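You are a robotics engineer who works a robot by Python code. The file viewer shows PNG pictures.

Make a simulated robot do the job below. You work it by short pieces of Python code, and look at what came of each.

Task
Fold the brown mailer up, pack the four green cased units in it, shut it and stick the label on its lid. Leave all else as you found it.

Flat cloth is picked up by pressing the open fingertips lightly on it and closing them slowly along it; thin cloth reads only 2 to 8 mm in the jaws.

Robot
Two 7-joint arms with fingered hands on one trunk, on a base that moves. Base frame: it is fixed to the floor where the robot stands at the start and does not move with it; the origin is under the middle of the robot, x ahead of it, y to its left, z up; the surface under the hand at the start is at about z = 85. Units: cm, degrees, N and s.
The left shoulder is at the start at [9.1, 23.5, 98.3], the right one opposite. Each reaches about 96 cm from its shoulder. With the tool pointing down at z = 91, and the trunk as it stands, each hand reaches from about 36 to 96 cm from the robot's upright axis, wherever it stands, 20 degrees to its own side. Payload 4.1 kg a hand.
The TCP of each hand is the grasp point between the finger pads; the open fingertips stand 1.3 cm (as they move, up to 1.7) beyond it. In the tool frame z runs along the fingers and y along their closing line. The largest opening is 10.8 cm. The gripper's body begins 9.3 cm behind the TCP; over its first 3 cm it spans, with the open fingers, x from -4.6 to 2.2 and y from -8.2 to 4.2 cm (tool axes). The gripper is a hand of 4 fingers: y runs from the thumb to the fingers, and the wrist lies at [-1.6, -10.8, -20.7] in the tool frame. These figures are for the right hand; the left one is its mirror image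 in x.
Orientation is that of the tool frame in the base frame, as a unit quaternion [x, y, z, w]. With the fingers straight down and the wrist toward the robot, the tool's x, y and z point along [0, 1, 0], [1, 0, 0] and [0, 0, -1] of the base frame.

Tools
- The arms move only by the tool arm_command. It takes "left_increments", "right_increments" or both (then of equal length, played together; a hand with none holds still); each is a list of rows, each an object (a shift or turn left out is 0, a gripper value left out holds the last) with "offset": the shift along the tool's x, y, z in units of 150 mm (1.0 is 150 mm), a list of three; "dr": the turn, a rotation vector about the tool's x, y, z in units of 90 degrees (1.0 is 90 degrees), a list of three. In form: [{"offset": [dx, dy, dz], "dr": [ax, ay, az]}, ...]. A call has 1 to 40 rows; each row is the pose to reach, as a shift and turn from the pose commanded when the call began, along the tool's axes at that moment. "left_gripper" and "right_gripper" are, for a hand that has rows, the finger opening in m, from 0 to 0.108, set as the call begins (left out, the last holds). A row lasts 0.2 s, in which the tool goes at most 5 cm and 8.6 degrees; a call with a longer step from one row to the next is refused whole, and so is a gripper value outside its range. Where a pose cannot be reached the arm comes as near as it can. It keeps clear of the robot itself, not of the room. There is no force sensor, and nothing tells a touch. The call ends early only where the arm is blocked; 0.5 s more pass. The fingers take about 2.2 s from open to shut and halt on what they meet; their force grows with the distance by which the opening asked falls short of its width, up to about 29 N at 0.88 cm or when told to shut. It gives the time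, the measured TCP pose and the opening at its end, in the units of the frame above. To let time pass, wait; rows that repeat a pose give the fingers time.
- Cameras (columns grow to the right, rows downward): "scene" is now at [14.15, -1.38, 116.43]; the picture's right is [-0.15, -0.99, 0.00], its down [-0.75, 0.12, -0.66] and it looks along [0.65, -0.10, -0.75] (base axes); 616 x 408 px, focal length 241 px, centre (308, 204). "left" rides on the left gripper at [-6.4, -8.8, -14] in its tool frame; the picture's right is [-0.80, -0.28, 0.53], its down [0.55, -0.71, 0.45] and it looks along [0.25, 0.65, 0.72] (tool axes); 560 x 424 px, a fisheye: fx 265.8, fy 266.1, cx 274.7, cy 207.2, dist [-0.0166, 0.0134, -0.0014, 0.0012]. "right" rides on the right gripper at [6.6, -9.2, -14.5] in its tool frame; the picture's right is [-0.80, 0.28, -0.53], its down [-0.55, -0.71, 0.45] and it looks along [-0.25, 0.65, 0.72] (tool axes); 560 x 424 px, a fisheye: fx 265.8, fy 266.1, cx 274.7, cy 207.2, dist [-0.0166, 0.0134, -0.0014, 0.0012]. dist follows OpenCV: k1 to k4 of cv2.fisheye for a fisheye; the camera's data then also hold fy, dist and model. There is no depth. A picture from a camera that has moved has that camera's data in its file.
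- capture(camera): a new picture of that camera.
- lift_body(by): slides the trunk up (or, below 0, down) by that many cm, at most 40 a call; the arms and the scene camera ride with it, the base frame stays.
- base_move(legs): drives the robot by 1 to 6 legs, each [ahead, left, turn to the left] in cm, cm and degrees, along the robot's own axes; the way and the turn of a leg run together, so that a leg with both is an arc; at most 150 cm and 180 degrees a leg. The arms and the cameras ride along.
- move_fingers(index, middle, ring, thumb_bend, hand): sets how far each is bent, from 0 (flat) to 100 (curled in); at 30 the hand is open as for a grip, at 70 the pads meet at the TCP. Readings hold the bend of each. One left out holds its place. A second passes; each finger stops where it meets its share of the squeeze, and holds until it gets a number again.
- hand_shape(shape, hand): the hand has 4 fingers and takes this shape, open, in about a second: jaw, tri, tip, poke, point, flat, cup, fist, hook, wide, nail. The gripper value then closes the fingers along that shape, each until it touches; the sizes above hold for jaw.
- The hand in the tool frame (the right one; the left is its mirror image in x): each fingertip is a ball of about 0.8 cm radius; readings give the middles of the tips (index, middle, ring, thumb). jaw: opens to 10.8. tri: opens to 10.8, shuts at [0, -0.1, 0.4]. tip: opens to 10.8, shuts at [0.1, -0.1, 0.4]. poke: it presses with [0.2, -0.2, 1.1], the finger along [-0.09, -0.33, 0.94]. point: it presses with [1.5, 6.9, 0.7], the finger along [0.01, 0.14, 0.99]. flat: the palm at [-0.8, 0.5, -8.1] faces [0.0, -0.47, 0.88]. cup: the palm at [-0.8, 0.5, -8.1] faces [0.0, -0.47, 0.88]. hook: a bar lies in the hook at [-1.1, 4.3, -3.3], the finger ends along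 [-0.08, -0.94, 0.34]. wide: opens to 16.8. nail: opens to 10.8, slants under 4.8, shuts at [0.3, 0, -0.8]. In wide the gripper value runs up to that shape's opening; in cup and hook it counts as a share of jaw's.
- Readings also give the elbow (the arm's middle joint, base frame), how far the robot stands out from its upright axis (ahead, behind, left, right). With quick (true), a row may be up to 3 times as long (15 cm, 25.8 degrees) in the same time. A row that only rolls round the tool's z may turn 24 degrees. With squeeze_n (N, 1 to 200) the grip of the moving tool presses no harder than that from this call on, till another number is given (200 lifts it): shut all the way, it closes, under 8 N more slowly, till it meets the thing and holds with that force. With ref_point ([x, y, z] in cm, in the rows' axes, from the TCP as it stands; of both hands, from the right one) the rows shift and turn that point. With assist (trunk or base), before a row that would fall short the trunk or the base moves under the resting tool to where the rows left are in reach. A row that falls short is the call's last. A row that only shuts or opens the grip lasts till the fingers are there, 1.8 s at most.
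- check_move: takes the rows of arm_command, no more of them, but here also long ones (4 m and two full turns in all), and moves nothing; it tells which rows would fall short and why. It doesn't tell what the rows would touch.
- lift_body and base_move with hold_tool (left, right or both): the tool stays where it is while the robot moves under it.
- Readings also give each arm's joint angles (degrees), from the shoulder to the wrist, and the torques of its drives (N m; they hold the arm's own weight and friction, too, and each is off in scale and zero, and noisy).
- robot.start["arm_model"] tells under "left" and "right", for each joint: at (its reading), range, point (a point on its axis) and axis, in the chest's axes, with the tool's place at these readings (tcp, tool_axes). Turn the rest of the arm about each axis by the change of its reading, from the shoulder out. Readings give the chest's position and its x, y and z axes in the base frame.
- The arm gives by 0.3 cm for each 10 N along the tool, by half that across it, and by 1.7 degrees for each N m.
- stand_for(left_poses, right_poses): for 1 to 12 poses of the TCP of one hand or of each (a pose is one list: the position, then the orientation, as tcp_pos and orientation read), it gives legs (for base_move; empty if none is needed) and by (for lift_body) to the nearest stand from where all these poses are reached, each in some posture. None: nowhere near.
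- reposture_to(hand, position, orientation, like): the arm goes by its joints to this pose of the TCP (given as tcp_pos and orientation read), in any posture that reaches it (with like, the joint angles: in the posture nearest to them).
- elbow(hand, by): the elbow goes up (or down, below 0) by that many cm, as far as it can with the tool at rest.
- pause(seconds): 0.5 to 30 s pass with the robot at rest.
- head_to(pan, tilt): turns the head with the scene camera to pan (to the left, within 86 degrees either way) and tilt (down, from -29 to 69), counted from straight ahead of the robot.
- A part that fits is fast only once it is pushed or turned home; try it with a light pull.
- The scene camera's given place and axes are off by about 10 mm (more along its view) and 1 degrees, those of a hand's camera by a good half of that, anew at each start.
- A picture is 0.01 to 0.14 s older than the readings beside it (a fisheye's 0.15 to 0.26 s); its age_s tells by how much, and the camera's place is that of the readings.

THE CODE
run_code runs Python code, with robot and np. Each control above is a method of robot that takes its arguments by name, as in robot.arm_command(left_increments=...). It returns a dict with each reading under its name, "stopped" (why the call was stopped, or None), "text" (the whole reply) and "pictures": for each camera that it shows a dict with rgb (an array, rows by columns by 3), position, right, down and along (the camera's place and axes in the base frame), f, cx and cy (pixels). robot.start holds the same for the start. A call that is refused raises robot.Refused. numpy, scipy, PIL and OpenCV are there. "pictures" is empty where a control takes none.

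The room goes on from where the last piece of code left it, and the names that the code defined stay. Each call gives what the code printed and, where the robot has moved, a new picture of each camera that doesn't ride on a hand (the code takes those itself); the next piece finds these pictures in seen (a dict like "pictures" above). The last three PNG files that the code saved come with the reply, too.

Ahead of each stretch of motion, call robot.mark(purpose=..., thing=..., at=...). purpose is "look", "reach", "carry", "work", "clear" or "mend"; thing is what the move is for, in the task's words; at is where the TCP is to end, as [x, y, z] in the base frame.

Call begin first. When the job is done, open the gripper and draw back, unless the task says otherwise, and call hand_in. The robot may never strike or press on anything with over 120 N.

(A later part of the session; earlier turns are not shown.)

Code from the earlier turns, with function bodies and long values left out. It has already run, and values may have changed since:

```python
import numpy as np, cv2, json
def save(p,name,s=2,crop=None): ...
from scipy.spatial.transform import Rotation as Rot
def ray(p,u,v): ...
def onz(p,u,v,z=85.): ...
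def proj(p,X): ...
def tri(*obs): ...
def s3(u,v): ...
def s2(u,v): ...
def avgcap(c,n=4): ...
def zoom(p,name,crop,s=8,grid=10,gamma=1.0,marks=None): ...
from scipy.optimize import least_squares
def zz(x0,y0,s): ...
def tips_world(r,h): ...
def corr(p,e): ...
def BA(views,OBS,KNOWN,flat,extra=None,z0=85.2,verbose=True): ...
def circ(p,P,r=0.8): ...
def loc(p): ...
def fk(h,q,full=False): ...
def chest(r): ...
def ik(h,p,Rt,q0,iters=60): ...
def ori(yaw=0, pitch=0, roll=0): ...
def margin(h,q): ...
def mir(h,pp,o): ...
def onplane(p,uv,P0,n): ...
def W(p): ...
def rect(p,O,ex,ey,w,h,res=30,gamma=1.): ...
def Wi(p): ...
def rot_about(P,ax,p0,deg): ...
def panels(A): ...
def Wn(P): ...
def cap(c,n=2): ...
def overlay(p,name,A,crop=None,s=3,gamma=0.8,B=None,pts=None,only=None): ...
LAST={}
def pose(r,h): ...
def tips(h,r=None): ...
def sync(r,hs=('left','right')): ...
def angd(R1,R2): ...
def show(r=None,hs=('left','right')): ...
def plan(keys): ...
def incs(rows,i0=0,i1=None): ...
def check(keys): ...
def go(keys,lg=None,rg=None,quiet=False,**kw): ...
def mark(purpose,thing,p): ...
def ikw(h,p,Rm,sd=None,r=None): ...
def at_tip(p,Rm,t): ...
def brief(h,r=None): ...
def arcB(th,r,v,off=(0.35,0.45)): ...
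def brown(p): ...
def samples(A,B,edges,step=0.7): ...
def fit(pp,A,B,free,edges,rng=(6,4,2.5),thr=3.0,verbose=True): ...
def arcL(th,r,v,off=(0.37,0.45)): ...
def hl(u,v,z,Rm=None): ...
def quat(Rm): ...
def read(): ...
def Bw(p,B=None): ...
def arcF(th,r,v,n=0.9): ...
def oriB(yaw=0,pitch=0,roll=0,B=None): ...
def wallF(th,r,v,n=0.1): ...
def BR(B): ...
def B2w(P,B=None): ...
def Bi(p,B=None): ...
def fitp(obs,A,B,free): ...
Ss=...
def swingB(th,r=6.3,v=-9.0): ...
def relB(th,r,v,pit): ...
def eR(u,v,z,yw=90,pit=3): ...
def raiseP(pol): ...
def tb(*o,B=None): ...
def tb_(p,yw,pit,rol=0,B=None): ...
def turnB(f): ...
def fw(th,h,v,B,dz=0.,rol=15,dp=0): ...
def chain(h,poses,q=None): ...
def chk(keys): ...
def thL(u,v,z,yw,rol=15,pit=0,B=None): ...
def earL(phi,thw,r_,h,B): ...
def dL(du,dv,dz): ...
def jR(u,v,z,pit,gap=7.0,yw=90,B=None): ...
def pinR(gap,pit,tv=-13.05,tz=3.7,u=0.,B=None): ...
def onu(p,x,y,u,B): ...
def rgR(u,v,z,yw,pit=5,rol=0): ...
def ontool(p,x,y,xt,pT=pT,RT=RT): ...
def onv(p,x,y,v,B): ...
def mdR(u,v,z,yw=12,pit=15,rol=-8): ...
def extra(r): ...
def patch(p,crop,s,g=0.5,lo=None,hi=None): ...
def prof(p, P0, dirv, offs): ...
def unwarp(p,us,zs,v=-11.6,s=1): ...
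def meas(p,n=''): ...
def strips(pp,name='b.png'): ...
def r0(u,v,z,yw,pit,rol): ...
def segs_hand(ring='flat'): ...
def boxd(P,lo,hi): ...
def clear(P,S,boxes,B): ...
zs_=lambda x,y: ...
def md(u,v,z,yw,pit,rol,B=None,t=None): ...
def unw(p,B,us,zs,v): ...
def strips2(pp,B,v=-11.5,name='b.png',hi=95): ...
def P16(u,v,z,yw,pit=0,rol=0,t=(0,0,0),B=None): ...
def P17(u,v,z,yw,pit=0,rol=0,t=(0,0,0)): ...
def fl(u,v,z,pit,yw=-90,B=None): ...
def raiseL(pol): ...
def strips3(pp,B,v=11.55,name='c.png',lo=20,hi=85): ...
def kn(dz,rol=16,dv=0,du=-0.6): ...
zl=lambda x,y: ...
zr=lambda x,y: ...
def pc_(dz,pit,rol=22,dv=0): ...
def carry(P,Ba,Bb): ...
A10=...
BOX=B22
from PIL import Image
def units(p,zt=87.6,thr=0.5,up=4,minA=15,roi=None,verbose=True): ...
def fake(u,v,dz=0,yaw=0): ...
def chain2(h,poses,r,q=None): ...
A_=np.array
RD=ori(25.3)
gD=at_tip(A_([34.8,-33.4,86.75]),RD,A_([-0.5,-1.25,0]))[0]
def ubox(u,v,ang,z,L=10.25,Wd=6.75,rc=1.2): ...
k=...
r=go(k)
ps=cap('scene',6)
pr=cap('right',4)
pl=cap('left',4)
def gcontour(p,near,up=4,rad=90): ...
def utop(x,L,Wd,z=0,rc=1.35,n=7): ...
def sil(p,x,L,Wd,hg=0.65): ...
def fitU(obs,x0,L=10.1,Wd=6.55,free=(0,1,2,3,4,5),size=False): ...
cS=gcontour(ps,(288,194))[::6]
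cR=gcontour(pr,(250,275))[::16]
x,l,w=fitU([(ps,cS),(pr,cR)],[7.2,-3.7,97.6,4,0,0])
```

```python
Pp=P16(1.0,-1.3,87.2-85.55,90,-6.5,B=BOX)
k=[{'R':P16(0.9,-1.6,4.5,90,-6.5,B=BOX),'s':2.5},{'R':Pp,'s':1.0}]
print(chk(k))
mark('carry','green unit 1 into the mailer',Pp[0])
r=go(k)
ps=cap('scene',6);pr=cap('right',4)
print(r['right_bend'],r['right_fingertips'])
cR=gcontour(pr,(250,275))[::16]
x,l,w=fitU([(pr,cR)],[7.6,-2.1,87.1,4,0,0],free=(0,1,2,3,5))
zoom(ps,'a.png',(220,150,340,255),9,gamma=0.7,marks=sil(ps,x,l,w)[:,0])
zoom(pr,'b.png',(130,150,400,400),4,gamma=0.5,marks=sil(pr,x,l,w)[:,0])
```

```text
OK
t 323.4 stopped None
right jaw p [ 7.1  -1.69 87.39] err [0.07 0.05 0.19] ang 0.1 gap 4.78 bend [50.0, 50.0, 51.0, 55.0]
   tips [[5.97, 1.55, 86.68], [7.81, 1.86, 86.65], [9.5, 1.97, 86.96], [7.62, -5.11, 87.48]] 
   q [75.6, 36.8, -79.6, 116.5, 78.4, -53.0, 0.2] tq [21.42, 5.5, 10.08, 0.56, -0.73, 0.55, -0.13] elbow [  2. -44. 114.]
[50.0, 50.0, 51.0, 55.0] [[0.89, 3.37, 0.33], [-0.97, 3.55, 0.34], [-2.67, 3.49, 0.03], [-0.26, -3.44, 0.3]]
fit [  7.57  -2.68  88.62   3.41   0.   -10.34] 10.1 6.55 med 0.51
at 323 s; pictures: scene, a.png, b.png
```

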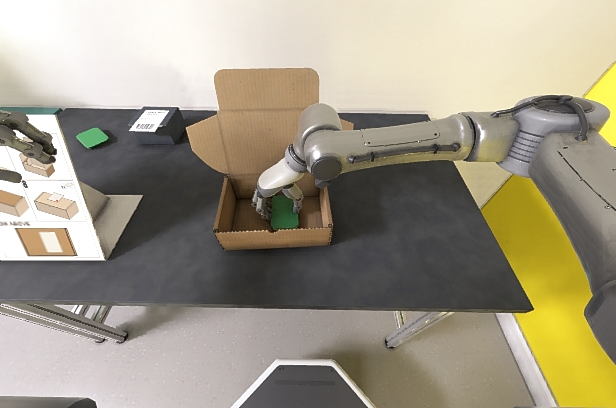

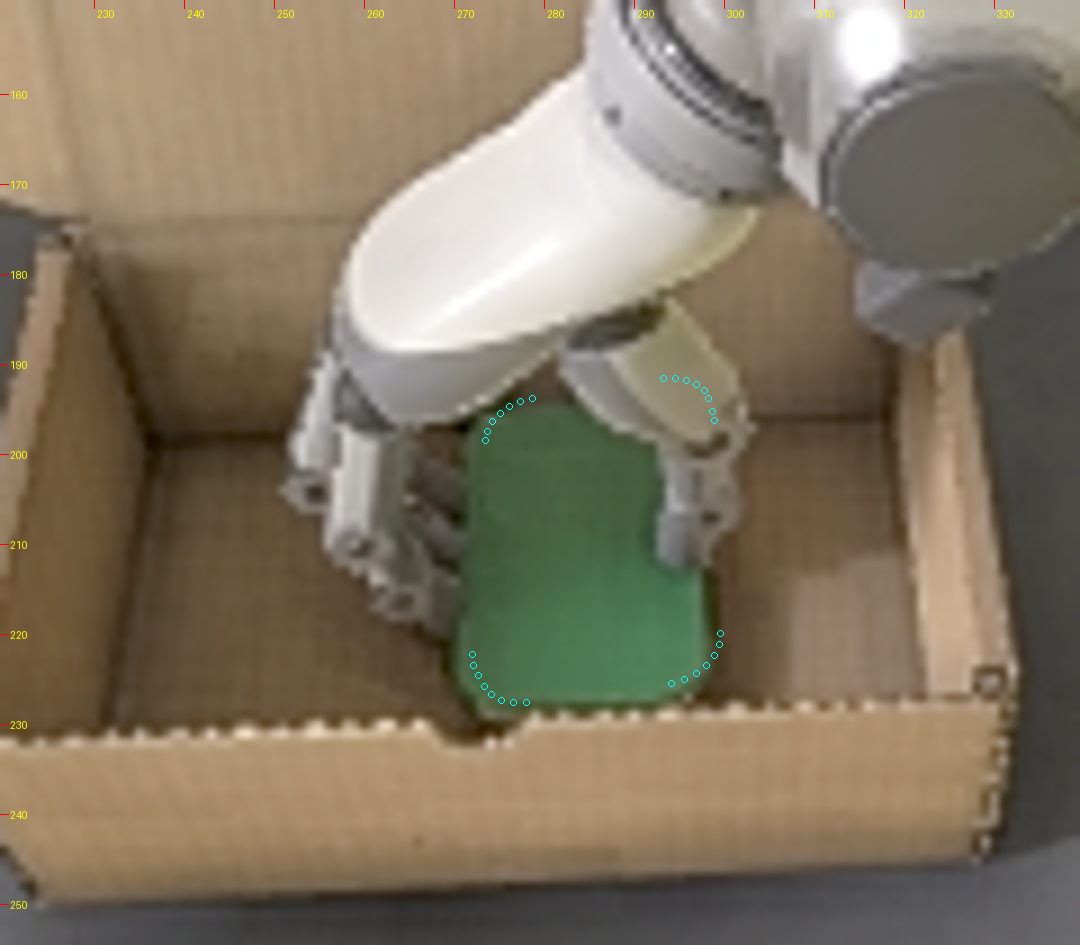

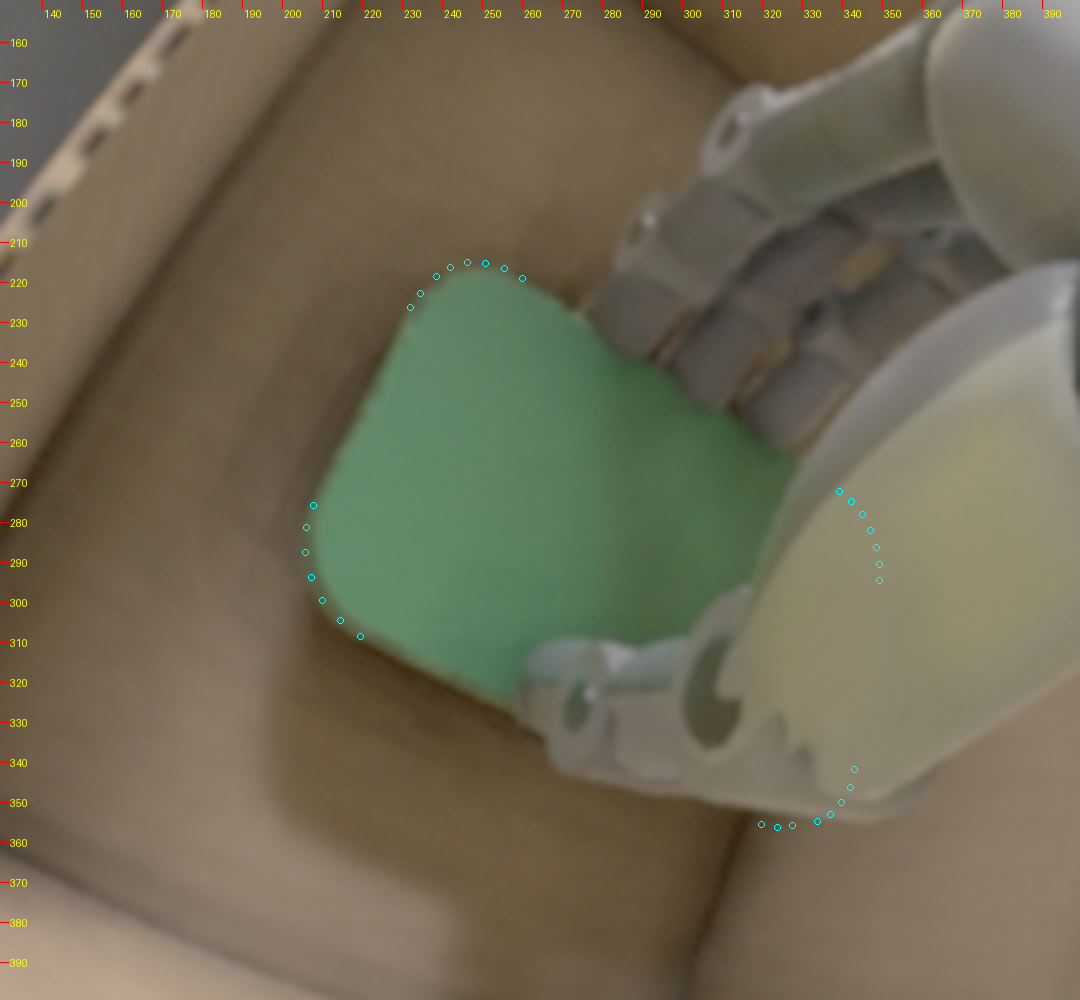

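```python
def cloud(A,B,names):
    P=panels(A);out=[]
    for n in names:
        V=P[n];c=V.mean(0)
        for i in range(len(V)):
            a,b=V[i],V[(i+1)%len(V)]
            for f in (1,.75,.5,.25):
                out.append(c+f*(np.linspace(a,b,max(2,int(np.linalg.norm(a-b)/1.0)+1))-c))
    return Bw(np.vstack(out),B)
def standcloud():
    s,v=np.meshgrid(np.linspace(0,1,20),np.linspace(36.2,80,30))
    return np.c_[(-5.4+14.6*s).ravel(),v.ravel(),(85.5+26.7*s).ravel()]
def armclear(h,poses,C,r=None,q=None,pr_=True):
    r=r or LAST['r'];q=r[h+'_joint angles'] if q is None else q;sx=1 if h=='right' else -1;worst=[]
    for p,Rm in poses:
        q,e1,e2,pj=ikw(h,p,Rm,q,r)
        wc=p+Rm@A_([-1.6*sx,-10.8,-20.7]);cam=p+Rm@A_([6.6*sx,-9.2,-14.5])
        d=lambda X:np.linalg.norm(np.atleast_2d(X)[:,None]-C[None],axis=2).min()
        hand=p+A_([[x*sx,y,z] for x,y,z in [(0.9,6.2,.4),(-2.8,6.2,0),(-3.2,6.6,-4),(.9,6.6,-4),(-.7,-6.1,.2),(0,-5.7,-4.3),(1.3,3.4,-8.6),(-3.8,3.4,-8.6),(1,-7,-11),(-3.5,-7,-11),(-3.5,3,-11),(1,3,-11)]])@Rm.T
        o=[d(np.linspace(pj[3],wc,12))-4.5,d(np.linspace(wc,pj[6],4))-5,d(cam)-2.8,d(hand)-1.2]
        worst.append(o)
        if pr_: print(h[0],p.round(1),q.round(),'e',round(e1,1),round(e2,1),'elb',pj[3].round(),'fore/wrist/cam/hand',np.round(o,1))
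    return np.min(worst,0),q
CB=cloud(A10,BOX,['lid','tuck','dR','dL'])
RC=ori(9.8,1.5);gC=at_tip(A_([39.45,-17.5,86.35]),RC,A_([-0.6,0,0]))[0]
kx=[{'R':(Pp[0]+[0,0,-0.15],Pp[1]),'n':3},{'R':P16(0.8,-1.8,6,90,-3,B=BOX),'s':2.5},{'R':P16(0.4,-3.5,11.5,88,0,B=BOX)},{'R':(A_([8,-21,98]),ori(75))},{'R':(A_([19,-30,98]),ori(42))},{'R':(A_([33.5,-25.5,96]),ori(18))},{'R':(gC+[0,-0.3,4.5],RC),'s':3}]
rows=plan(kx)['right']
w,_=armclear('right',rows[6::3]+[(gC,RC)],CB);print(w,chk(kx))
if w.min()>1.5:
    mark('reach','green unit (right, inner)',gC)
    r=go(kx,rg=8.8)
    ps=cap('scene',6);pr=cap('right',4)
    print(r['right_bend'],r['right_fingertips'])
    units(pr,86.8,up=2,minA=60)
    zoom(ps,'a.png',(200,60,420,260),5,gamma=0.7)
    Image.fromarray(pr['rgb']).resize((1120,848),Image.LANCZOS).save('b.png')
```

```text
r [ 6.6 -4.  97. ] [ 76.  45. -68. 123.  87. -56.   0.] e 0.0 0.0 elb [  0. -48. 116.] fore/wrist/cam/hand [ 9.6  7.1 16.6  4.5]
r [  7.4 -14.2  97.6] [ 69.  60. -62. 131.  86. -56.   3.] e 0.0 0.0 elb [ -5. -57. 117.] fore/wrist/cam/hand [14.5  9.7 18.3  3.6]
r [ 10.2 -22.8  98. ] [ 62.  70. -57. 131.  86. -55.   6.] e 0.0 0.0 elb [-11. -62. 118.] fore/wrist/cam/hand [19.1 13.5 19.8  1. ]
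r [ 16.8 -28.2  98. ] [ 61.  72. -57. 124.  77. -55.  19.] e 0.0 0.0 elb [-12. -63. 117.] fore/wrist/cam/hand [20.7 15.3 17.1  4. ]
r [ 26.2 -27.8  97. ] [ 65.  62. -62. 109.  65. -58.  36.] e 0.0 0.0 elb [ -7. -58. 116.] fore/wrist/cam/hand [16.5 12.3  8.8 10.7]
r [ 35.  -23.4  94.7] [ 70.  47. -67.  91.  56. -61.  47.] e 0.0 0.0 elb [ -1. -50. 114.] fore/wrist/cam/hand [11.2  9.3  4.2  9.9]
r [ 39.3 -17.2  90.8] [ 71.  34. -68.  75.  49. -60.  53.] e 0.0 0.0 elb [  2. -42. 111.] fore/wrist/cam/hand [ 5.9  6.8  6.9 12.3]
r [ 39.3 -16.9  86.4] [ 67.  31. -68.  72.  44. -58.  53.] e 0.0 0.0 elb [  1. -41. 108.] fore/wrist/cam/hand [ 3.6  5.   8.2 13.6]
[3.56 5.05 4.24 0.99] OK
at 323 s; pictures: scene
```

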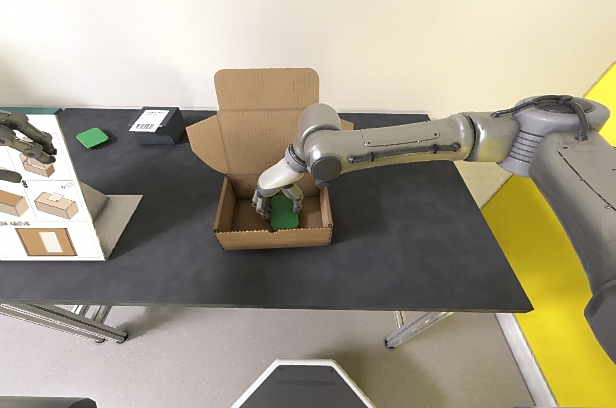

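```python
kx[3]={'R':(A_([7.5,-23.5,98]),ori(75))};kx[4]={'R':(A_([19,-31,98]),ori(42))};kx[5]={'R':(A_([34,-25.5,96]),ori(18))}
rows=plan(kx)['right']
w,_=armclear('right',rows[7:]+[(gC,RC)],CB,pr_=False);print(w,chk(kx))
if w.min()>1.5:
    mark('reach','green unit (right, inner)',gC)
    r=go(kx,rg=8.8)
    ps=cap('scene',6);pr=cap('right',4)
    print(r['right_bend'],r['right_fingertips'])
    units(pr,86.8,up=2,minA=60)
    zoom(ps,'a.png',(200,60,420,260),5,gamma=0.7)
    Image.fromarray(pr['rgb']).resize((1120,848),Image.LANCZOS).save('b.png')
```

```text
[3.56 5.05 4.53 2.17] OK
t 330.8 stopped None
right jaw p [ 39.27 -17.02  90.87] err [-0.08  0.19  0.02] ang 0.3 gap 8.78 bend [37.0, 38.0, 37.0, 38.0]
   tips [[44.25, -15.19, 90.69], [44.48, -17.02, 90.61], [45.04, -18.8, 91.04], [34.23, -18.53, 90.33]] 
   q [75.3, 36.2, -75.7, 77.5, 51.5, -57.0, 57.9] tq [27.65, 7.39, 10.5, -0.74, -1.29, 0.41, -0.1] elbow [  2. -43. 113.]
[37.0, 38.0, 37.0, 38.0] [[0.97, 5.21, 0.33], [-0.87, 5.13, 0.41], [-2.72, 5.39, -0.01], [-0.65, -5.24, 0.39]]
  unit at u 39.65 v -17.23  L 10.50 W 6.75 long-axis -80.8 px [247. 285.]
at 331 s; pictures: scene, a.png, b.png
```

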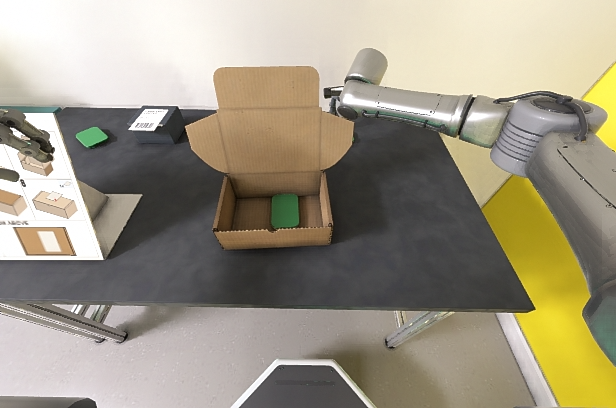

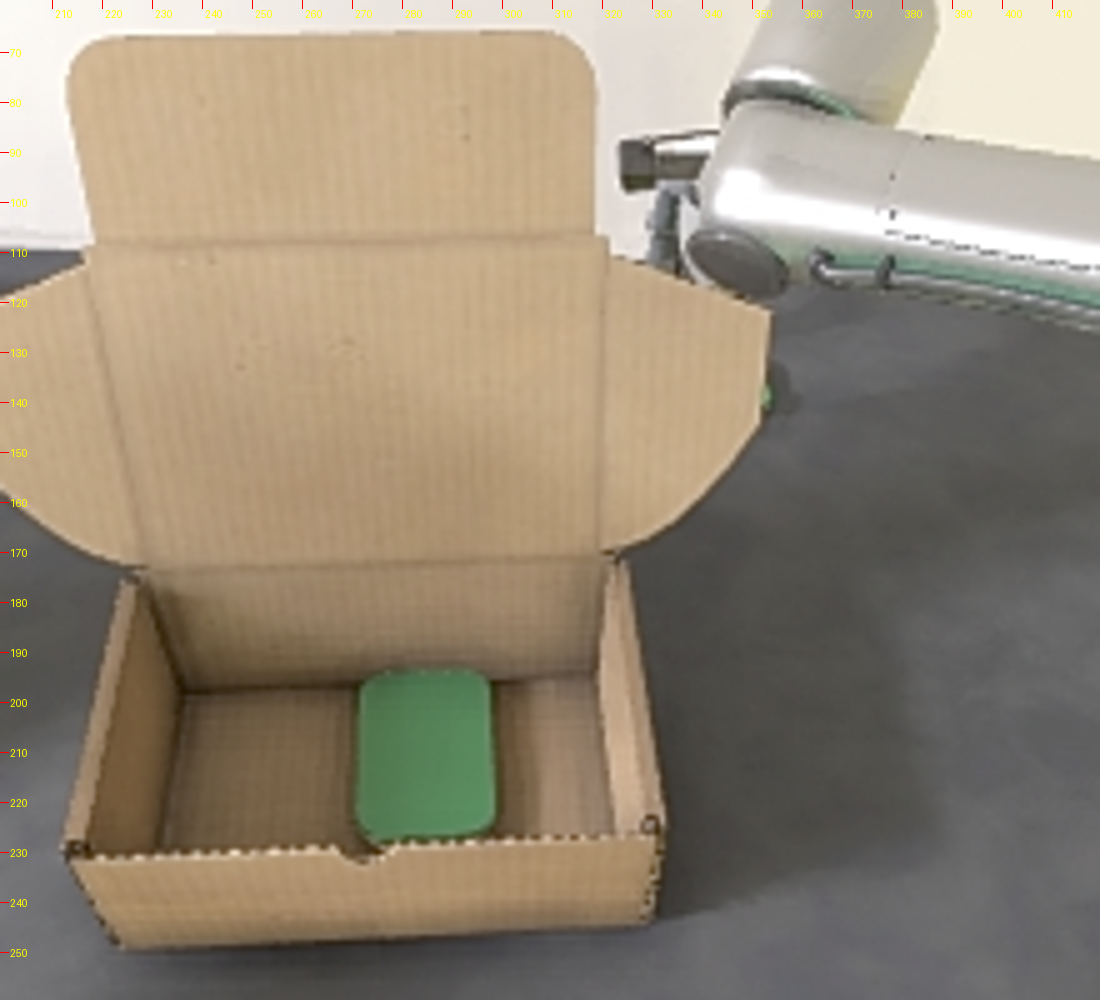

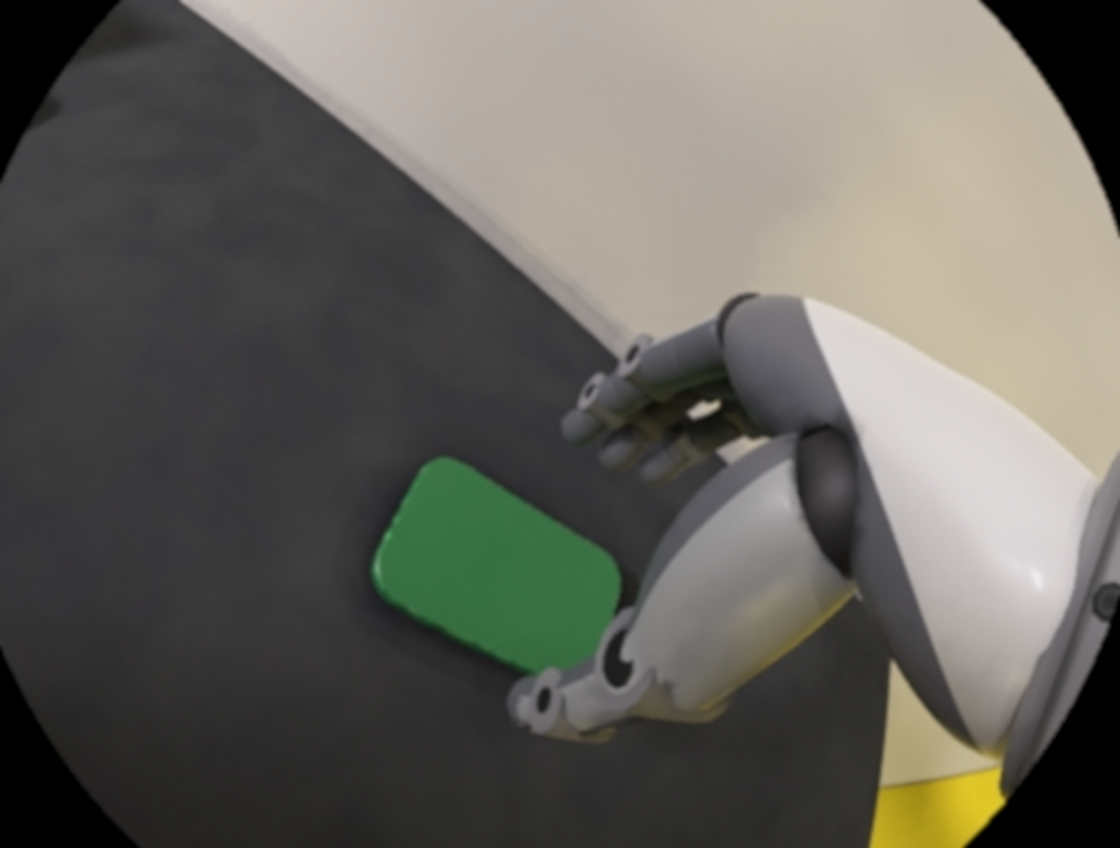

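```python
print('in box');uD=units(ps,87.05)
RC=ori(9.3,1.5);gC=at_tip(A_([39.62,-17.35,86.3]),RC,A_([-0.6,0,0]))[0]
k=[{'R':(gC+[0,0,1.8],RC),'s':3},{'R':(gC,RC),'s':1.0}]
print(chk(k))
r=go(k)
r=go([{'R':(gC,RC)}],rg=0,squeeze_n=10)
pr=cap('right',4)
print(r['right_bend'],r['right_fingertips'])
units(pr,86.8,up=2,minA=60)
zoom(pr,'b.png',(170,150,400,380),4,gamma=0.5)
```

```text
in box
  unit at u 52.24 v -41.63  L 16.40 W 2.41 long-axis 71.4 px [402. 116.]
  unit at u 47.91 v -52.12  L 4.61 W 2.33 long-axis 59.9 px [434. 123.]
  unit at u 36.92 v 62.91  L 10.49 W 6.76 long-axis 50.7 px [ 91. 136.]
  unit at u 7.98 v -2.35  L 10.40 W 6.65 long-axis 5.0 px [285. 211.]
OK
t 332.2 stopped None
right jaw p [ 39.48 -16.98  86.29] err [-0.05 -0.22 -0.01] ang 0.3 gap 8.78 bend [37.0, 38.0, 37.0, 38.0]
   tips [[44.47, -15.19, 86.1], [44.69, -17.02, 86.03], [45.23, -18.81, 86.46], [34.48, -18.31, 85.99]] 
   q [71.9, 33.4, -76.4, 73.9, 47.8, -54.3, 58.9] tq [26.69, 7.88, 10.18, -0.07, -1.26, 0.44, -0.14] elbow [  2. -42. 110.]
t 333.7 stopped None
right jaw p [ 39.42 -16.89  86.38] err [-0.1  -0.13  0.08] ang 0.2 gap 6.34 bend [47.0, 47.0, 47.0, 46.0]
   tips [[43.02, -15.51, 86.11], [43.47, -17.24, 86.13], [43.69, -18.98, 86.51], [35.44, -17.91, 86.01]] 
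   q [72.0, 33.4, -76.4, 73.9, 48.0, -54.4, 58.8] tq [25.99, 7.4, 9.6, -0.75, -1.14, 0.41, -0.13] elbow [  2. -42. 110.]
[47.0, 47.0, 47.0, 46.0] [[0.78, 3.76, 0.36], [-1.0, 3.93, 0.35], [-2.76, 3.87, -0.03], [-0.37, -4.11, 0.27]]
  unit at u 39.16 v -16.36  L 8.53 W 6.70 long-axis -81.5 px [267. 270.]
at 334 s; pictures: scene, b.png
```

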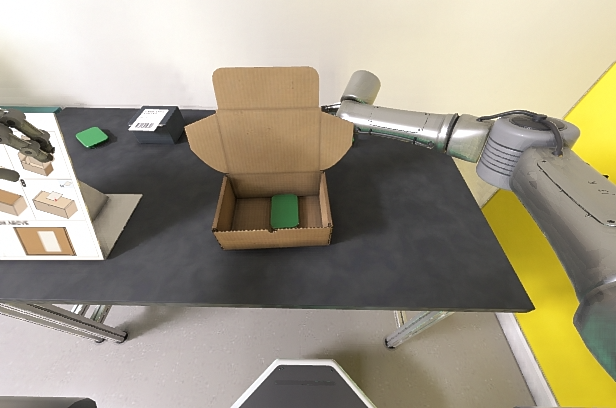

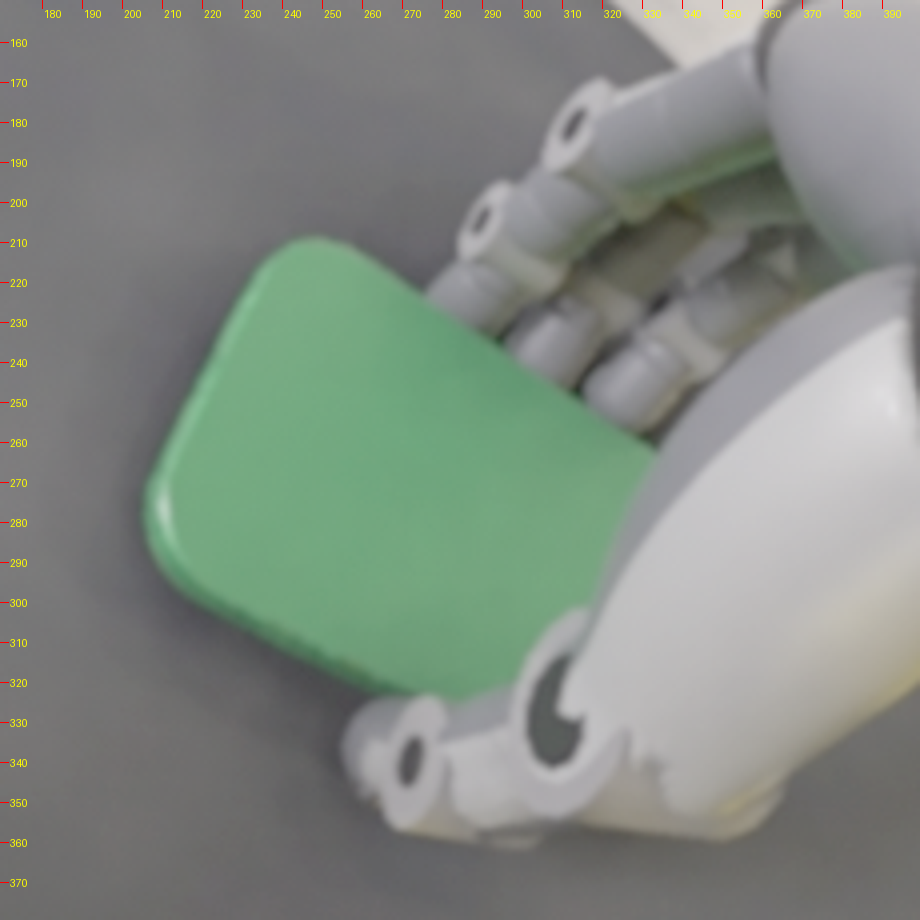

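```python
tU=A_([-0.4,-0.2,0]);RP2=ori(94.6,1.5)
pP=at_tip(A_([7.7,-2.25,88.1]),RP2,tU)[0]
k=[{'R':(gC+[0,0,2.5],RC),'s':1.5},{'R':(A_([35,-25,95]),ori(17,1.5))},{'R':(A_([19,-31,97.5]),ori(45,1.5))},{'R':(A_([7.5,-23.5,97.5]),ori(77,1.5))},{'R':(pP+[-0.3,-1.5,8.8],RP2)},{'R':(pP+[0,0,2.2],RP2),'s':2.5}]
rows=plan(k)['right']
w,_=armclear('right',rows[:-3],CB,pr_=False);print(w,chk(k))
if w.min()>1.5:
    mark('carry','green unit 2 into the mailer',pP)
    r=go(k)
    ps=cap('scene',6);pr=cap('right',4)
    print(r['right_bend'],r['right_fingertips'])
    zoom(ps,'a.png',(220,150,340,255),9,gamma=0.7)
    zoom(pr,'b.png',(130,150,400,400),4,gamma=0.5)
```

```text
[3.96 5.42 4.25 2.06] OK
t 338.6 stopped None
right jaw p [ 7.32 -2.1  90.43] err [ 0.04 -0.02  0.12] ang 0.1 gap 6.1 bend [48.0, 47.0, 47.0, 47.0]
   tips [[6.12, 1.66, 90.14], [8.02, 1.79, 90.14], [9.77, 1.97, 90.57], [7.99, -6.06, 89.99]] 
   q [74.9, 41.8, -76.3, 119.5, 82.7, -47.0, -3.4] tq [21.67, 6.02, 11.9, 0.32, -0.9, 0.95, -0.04] elbow [  1. -47. 114.]
[48.0, 47.0, 47.0, 47.0] [[0.9, 3.83, 0.4], [-1.0, 3.81, 0.4], [-2.76, 3.87, -0.03], [-0.35, -4.01, 0.33]]
at 339 s; pictures: scene, a.png, b.png
```

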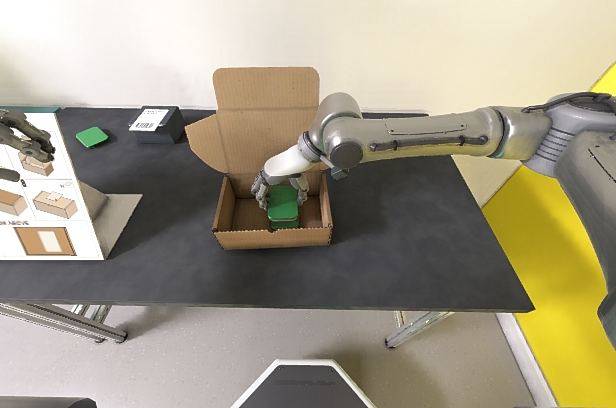

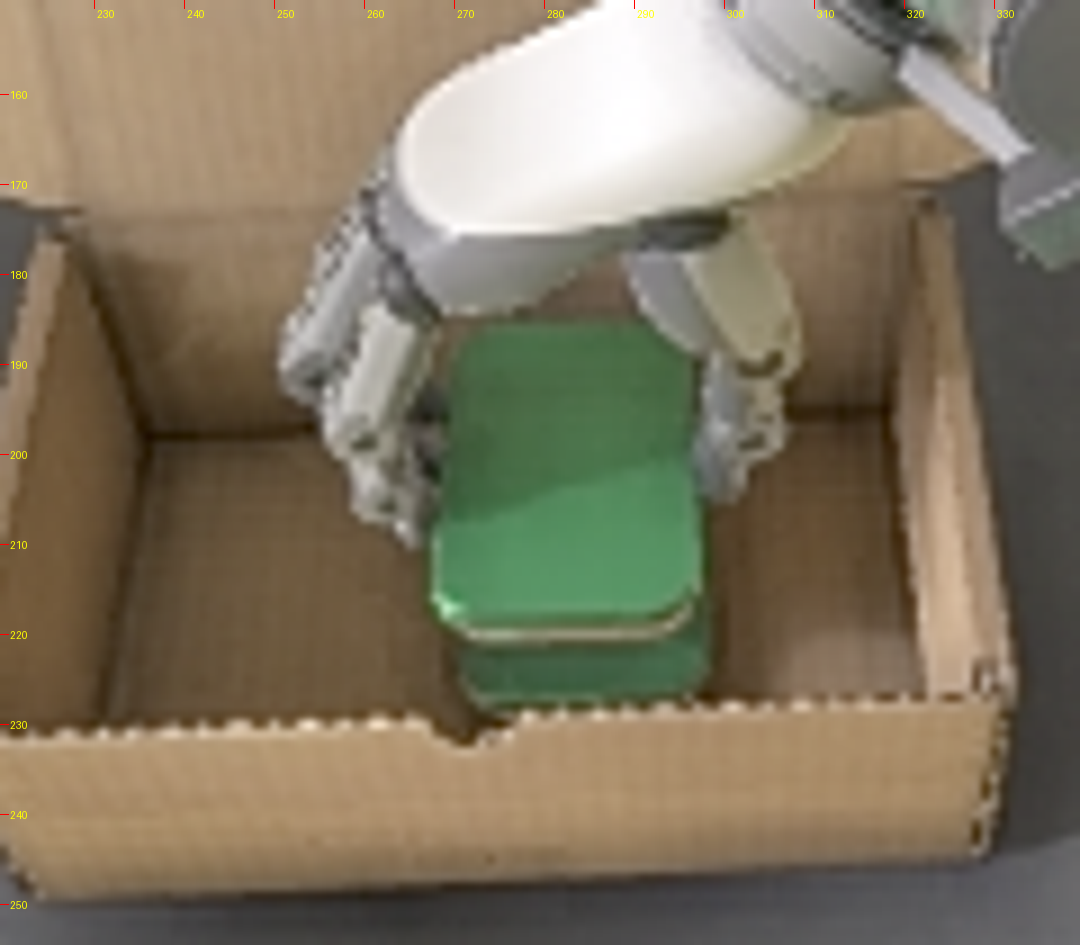

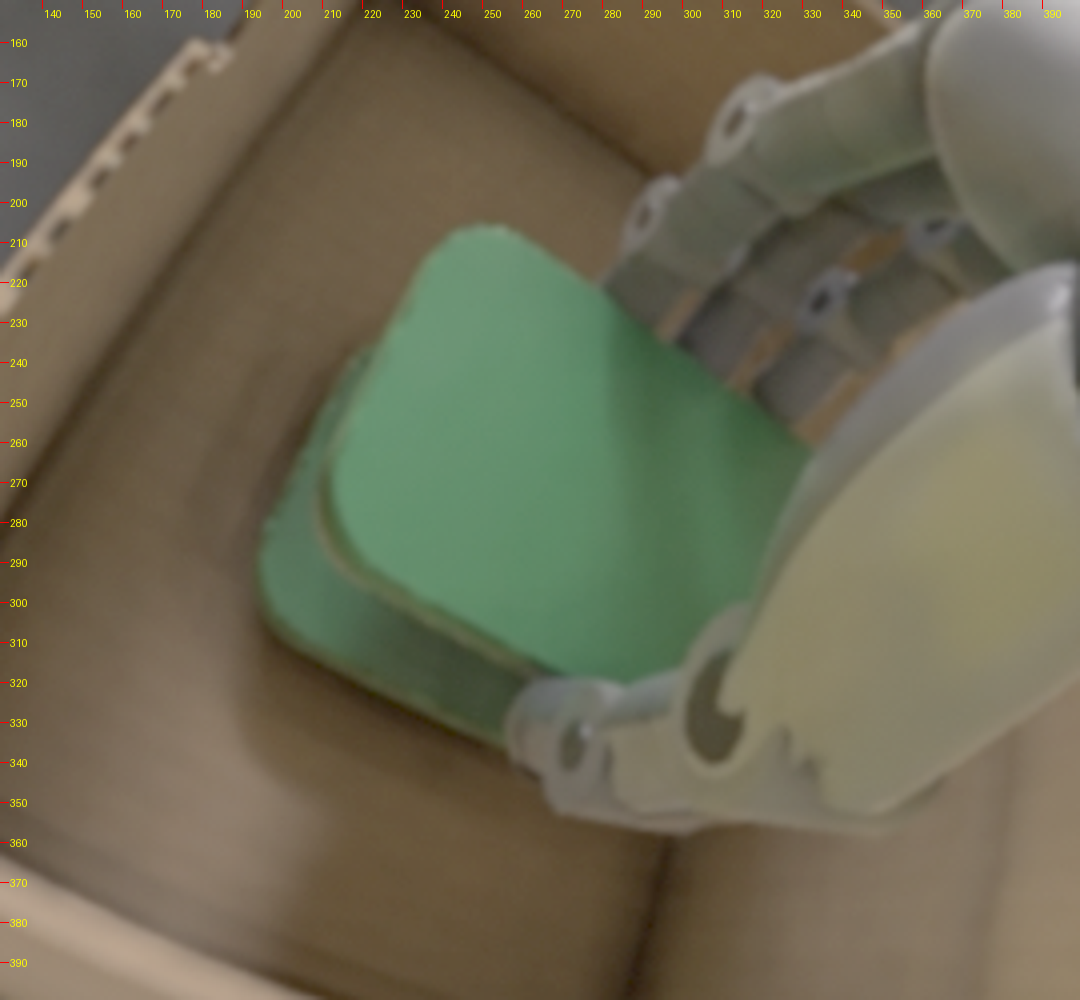

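```python
print(Wi(tri((pr,196,298),(ps,297,225.5))[0]) if isinstance(tri((pr,196,298),(ps,297,225.5)),tuple) else Wi(tri((pr,196,298),(ps,297,225.5))))
t_=tri((pr,213.5,277),(ps,295.5,215.5));print(Wi(t_[0] if isinstance(t_,tuple) else t_))
pP2=pP+[0.05,-0.25,0]
r=go([{'R':(pP2,RP2),'s':0.9}])
ps=cap('scene',6);pr=cap('right',4)
zoom(ps,'a.png',(220,150,340,255),9,gamma=0.7)
zoom(pr,'b.png',(130,150,400,400),4,gamma=0.5)
```

```text
[ 3.35 -5.55 87.05]
[ 2.91 -5.42 91.56]
t 339.7 stopped None
right jaw p [ 7.32 -2.39 88.17] err [-0.01 -0.06  0.06] ang 0.2 gap 6.1 bend [48.0, 47.0, 47.0, 48.0]
   tips [[6.12, 1.36, 87.88], [8.02, 1.49, 87.89], [9.77, 1.68, 88.32], [7.99, -6.35, 87.72]] 
   q [72.7, 41.3, -77.6, 118.4, 80.6, -46.0, -4.6] tq [22.32, 5.79, 11.51, 0.88, -0.86, 0.81, -0.04] elbow [  1. -47. 113.]
at 340 s; pictures: scene, a.png, b.png
```

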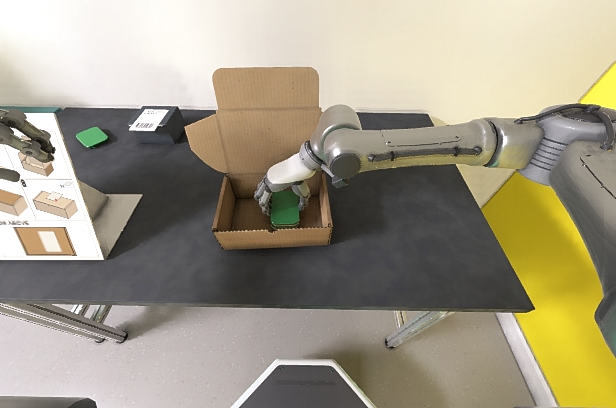

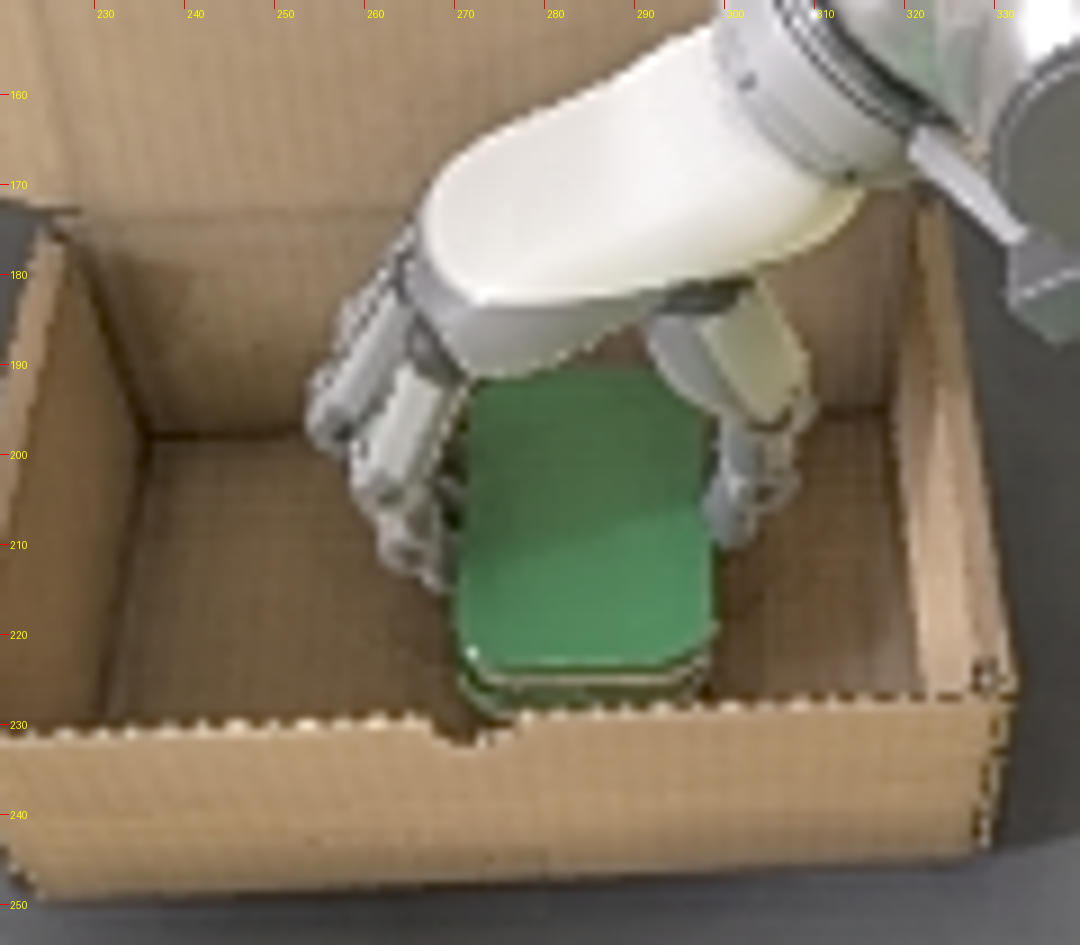

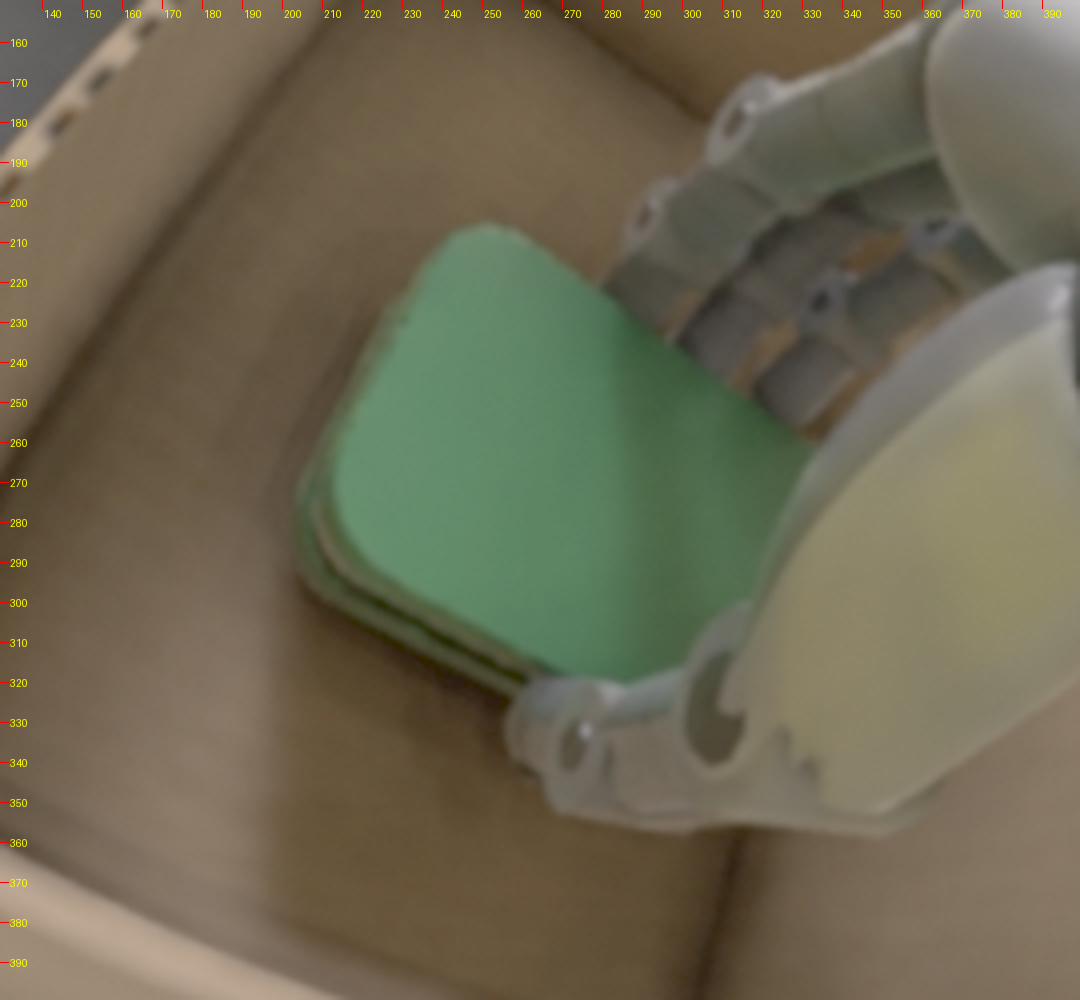

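```python
p0_=cap('scene',2)
# floor points of the table's legs, from the earlier wide picture
for px in [(146,291),(129,291),(385,297)]:
    print(Wi(onz(Ss,*px,0.)).round(1))
SC=standcloud();CC=np.vstack([SC,CB])
RA=ori(-39,1.5);gA=at_tip(A_([37.2,63.2,86.3]),RA,A_([0.5,0,0]))[0]
RB=ori(-60,1.5);gB=A_([33,24.5,86.3])
RPl=ori(-85.6,1.5)
seed=[70,50,-70,90,70,-60,40]
for u0,v0,dz in [(-40,20,14),(-36,20,14),(-36,20,20),(-32,20,20),(-36,28,18),(-32,14,18)]:
    print((u0,v0,dz))
    armclear('left',[(gA,RA),(gB,RB),(A_([7.3,-2.3,89.5]),RPl)],CC,fake(u0,v0,dz),seed)
print(robot.start['arm_model']['left'] if False else '')
```

```text
[-6.6 83.1  0. ]
[-6.7 92.5  0. ]
[ -7.6 -49.4   0. ]
(-40, 20, 14)
l [36.9 62.8 86.3] [ 49.  44. -42.  47.  92. -51. -46.] e 0.0 0.0 elb [ -3.  65. 116.] fore/wrist/cam/hand [-3.3 15.6 16.9 24.8]
l [33.  24.5 86.3] [ 53.  26. -58.  71.  68. -48. -16.] e 0.0 0.0 elb [  0.  54. 112.] fore/wrist/cam/hand [-4.  14.7 10.2 17. ]
l [ 7.3 -2.3 89.5] [ 55.  10. -76.  96.  50. -54.   8.] e 0.0 0.0 elb [  0.  43. 110.] fore/wrist/cam/hand [ 1.1  3.8 13.3  2.8]
(-36, 20, 14)
l [36.9 62.8 86.3] [ 43.  53. -48.  64.  92. -45. -36.] e 0.0 0.0 elb [ -4.  70. 117.] fore/wrist/cam/hand [-3.  15.6 16.9 24.8]
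l [33.  24.5 86.3] [ 50.  32. -62.  83.  63. -46.  -6.] e 0.0 0.0 elb [  3.  57. 112.] fore/wrist/cam/hand [-3.5 14.7 10.2 17. ]
l [ 7.3 -2.3 89.5] [ 53.  11. -78. 102.  44. -56.  14.] e 0.0 0.0 elb [  3.  43. 109.] fore/wrist/cam/hand [-1.6  3.8 13.3  2.8]
(-36, 20, 20)
l [36.9 62.8 86.3] [ 42.  45. -43.  52.  92. -45. -46.] e 0.0 0.0 elb [ -3.  66. 119.] fore/wrist/cam/hand [-2.  15.6 16.9 24.8]
l [33.  24.5 86.3] [ 46.  26. -60.  74.  62. -43. -13.] e 0.0 0.0 elb [  1.  54. 115.] fore/wrist/cam/hand [-3.7 14.7 10.2 17. ]
l [ 7.3 -2.3 89.5] [ 46.   8. -78.  94.  41. -53.   7.] e 0.0 0.0 elb [  0.  42. 111.] fore/wrist/cam/hand [ 1.6  3.8 13.3  2.8]
(-32, 20, 20)
l [36.9 62.8 86.3] [ 37.  54. -50.  67.  93. -38. -37.] e 0.0 0.0 elb [ -2.  71. 121.] fore/wrist/cam/hand [-1.2 15.6 16.9 24.8]
l [33.  24.5 86.3] [ 44.  31. -64.  84.  56. -42.  -3.] e 0.0 0.0 elb [  4.  57. 115.] fore/wrist/cam/hand [-3.2 14.7 10.2 17. ]
l [ 7.3 -2.3 89.5] [ 43.   8. -80.  99.  35. -55.  12.] e 0.0 0.0 elb [  3.  43. 110.] fore/wrist/cam/hand [-0.8  3.8 13.3  2.8]
(-36, 28, 18)
l [36.9 62.8 86.3] [ 45.  50. -60.  69.  85. -35. -23.] e 0.0 0.0 elb [ -2.  76. 120.] fore/wrist/cam/hand [-1.7 15.6 16.9 24.8]
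l [33.  24.5 86.3] [ 53.  21. -69.  72.  60. -40.  -2.] e 0.0 0.0 elb [  4.  58. 115.] fore/wrist/cam/hand [-3.  14.7 10.2 17. ]
l [ 7.3 -2.3 89.5] [ 57.  -2. -83.  83.  45. -48.  14.] e 0.0 0.0 elb [  3.  43. 113.] fore/wrist/cam/hand [ 0.8  3.8 13.3  2.8]
(-32, 14, 18)
l [36.9 62.8 86.3] [ 36.  53. -39.  59.  95. -47. -49.] e 0.0 0.0 elb [ -3.  65. 118.] fore/wrist/cam/hand [-2.4 15.6 16.9 24.8]
l [33.  24.5 86.3] [ 41.  37. -58.  89.  61. -45. -10.] e 0.0 0.0 elb [  2.  56. 113.] fore/wrist/cam/hand [-3.7 14.7 10.2 17. ]
l [ 7.3 -2.3 89.5] [ 40.  16. -77. 110.  36. -59.  10.] e 0.0 0.0 elb [  2.  43. 107.] fore/wrist/cam/hand [-1.1  3.8 13.3  2.8]
at 340 s; pictures: none, as the robot has not moved
```

```python
am=robot.start['arm_model']['left']
for j in (am['joints'] if 'joints' in am else am):
    print(j if isinstance(j,dict) else (j,am[j]))
zoom(ps,'a.png',(0,80,160,280),5,gamma=1)
zoom(Ss,'b.png',(60,40,220,200),6,gamma=1)
pl=cap('left',3)
mk=proj(pl,Wn(A_([[9.2,36.2,112.2],[9.2,50,112.2],[-5.4,36.2,85.5]])))
print(mk,proj(ps,Wn(A_([[9.2,36.2,112.2]]))),proj(Ss,Wn(A_([[9.2,36.2,112.2]]))))
zoom(pl,'c.png',(100,280,460,424),3,marks=mk)
```

```text
('at', [73.1, 65.23, -30.38, 125.45, 75.69, -106.7, 66.87])
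('range', [[-66.0, 170.0], [-23.0, 147.0], [-147.0, 147.0], [2.0, 144.0], [-164.0, 164.0], [-115.0, 115.0], [-172.0, 172.0]])
('point', [[6.63, 16.59, 0.05], [8.7, 23.5, 1.53], [16.05, 32.31, 1.95], [35.11, 51.21, 4.77], [39.18, 42.9, 10.76], [46.74, 25.69, 24.66], [50.08, 25.69, 20.29]])
('axis', [[0.0011, -0.9554, -0.2953], [0.2872, -0.2825, 0.9153], [-0.6396, -0.7678, -0.0363], [0.4699, -0.3532, -0.809], [-0.1245, 0.8808, -0.4569], [-0.7306, -0.3929, -0.5584], [-0.6072, 0.0001, 0.7945]])
('slides', [False, False, False, False, False, False, False])
('tcp', [57.7, 24.07, 4.04])
('tool_axes', [[-0.0001, 1.0, -0.0002], [1.0, 0.0001, 0.0068], [0.0068, -0.0002, -1.0]])
[[164.87 316.95]
 [106.3  437.03]
 [408.76 391.15]] [[ 52.63 111.08]] [[128.79  60.14]]
at 340 s; pictures: a.png, b.png, c.png
```

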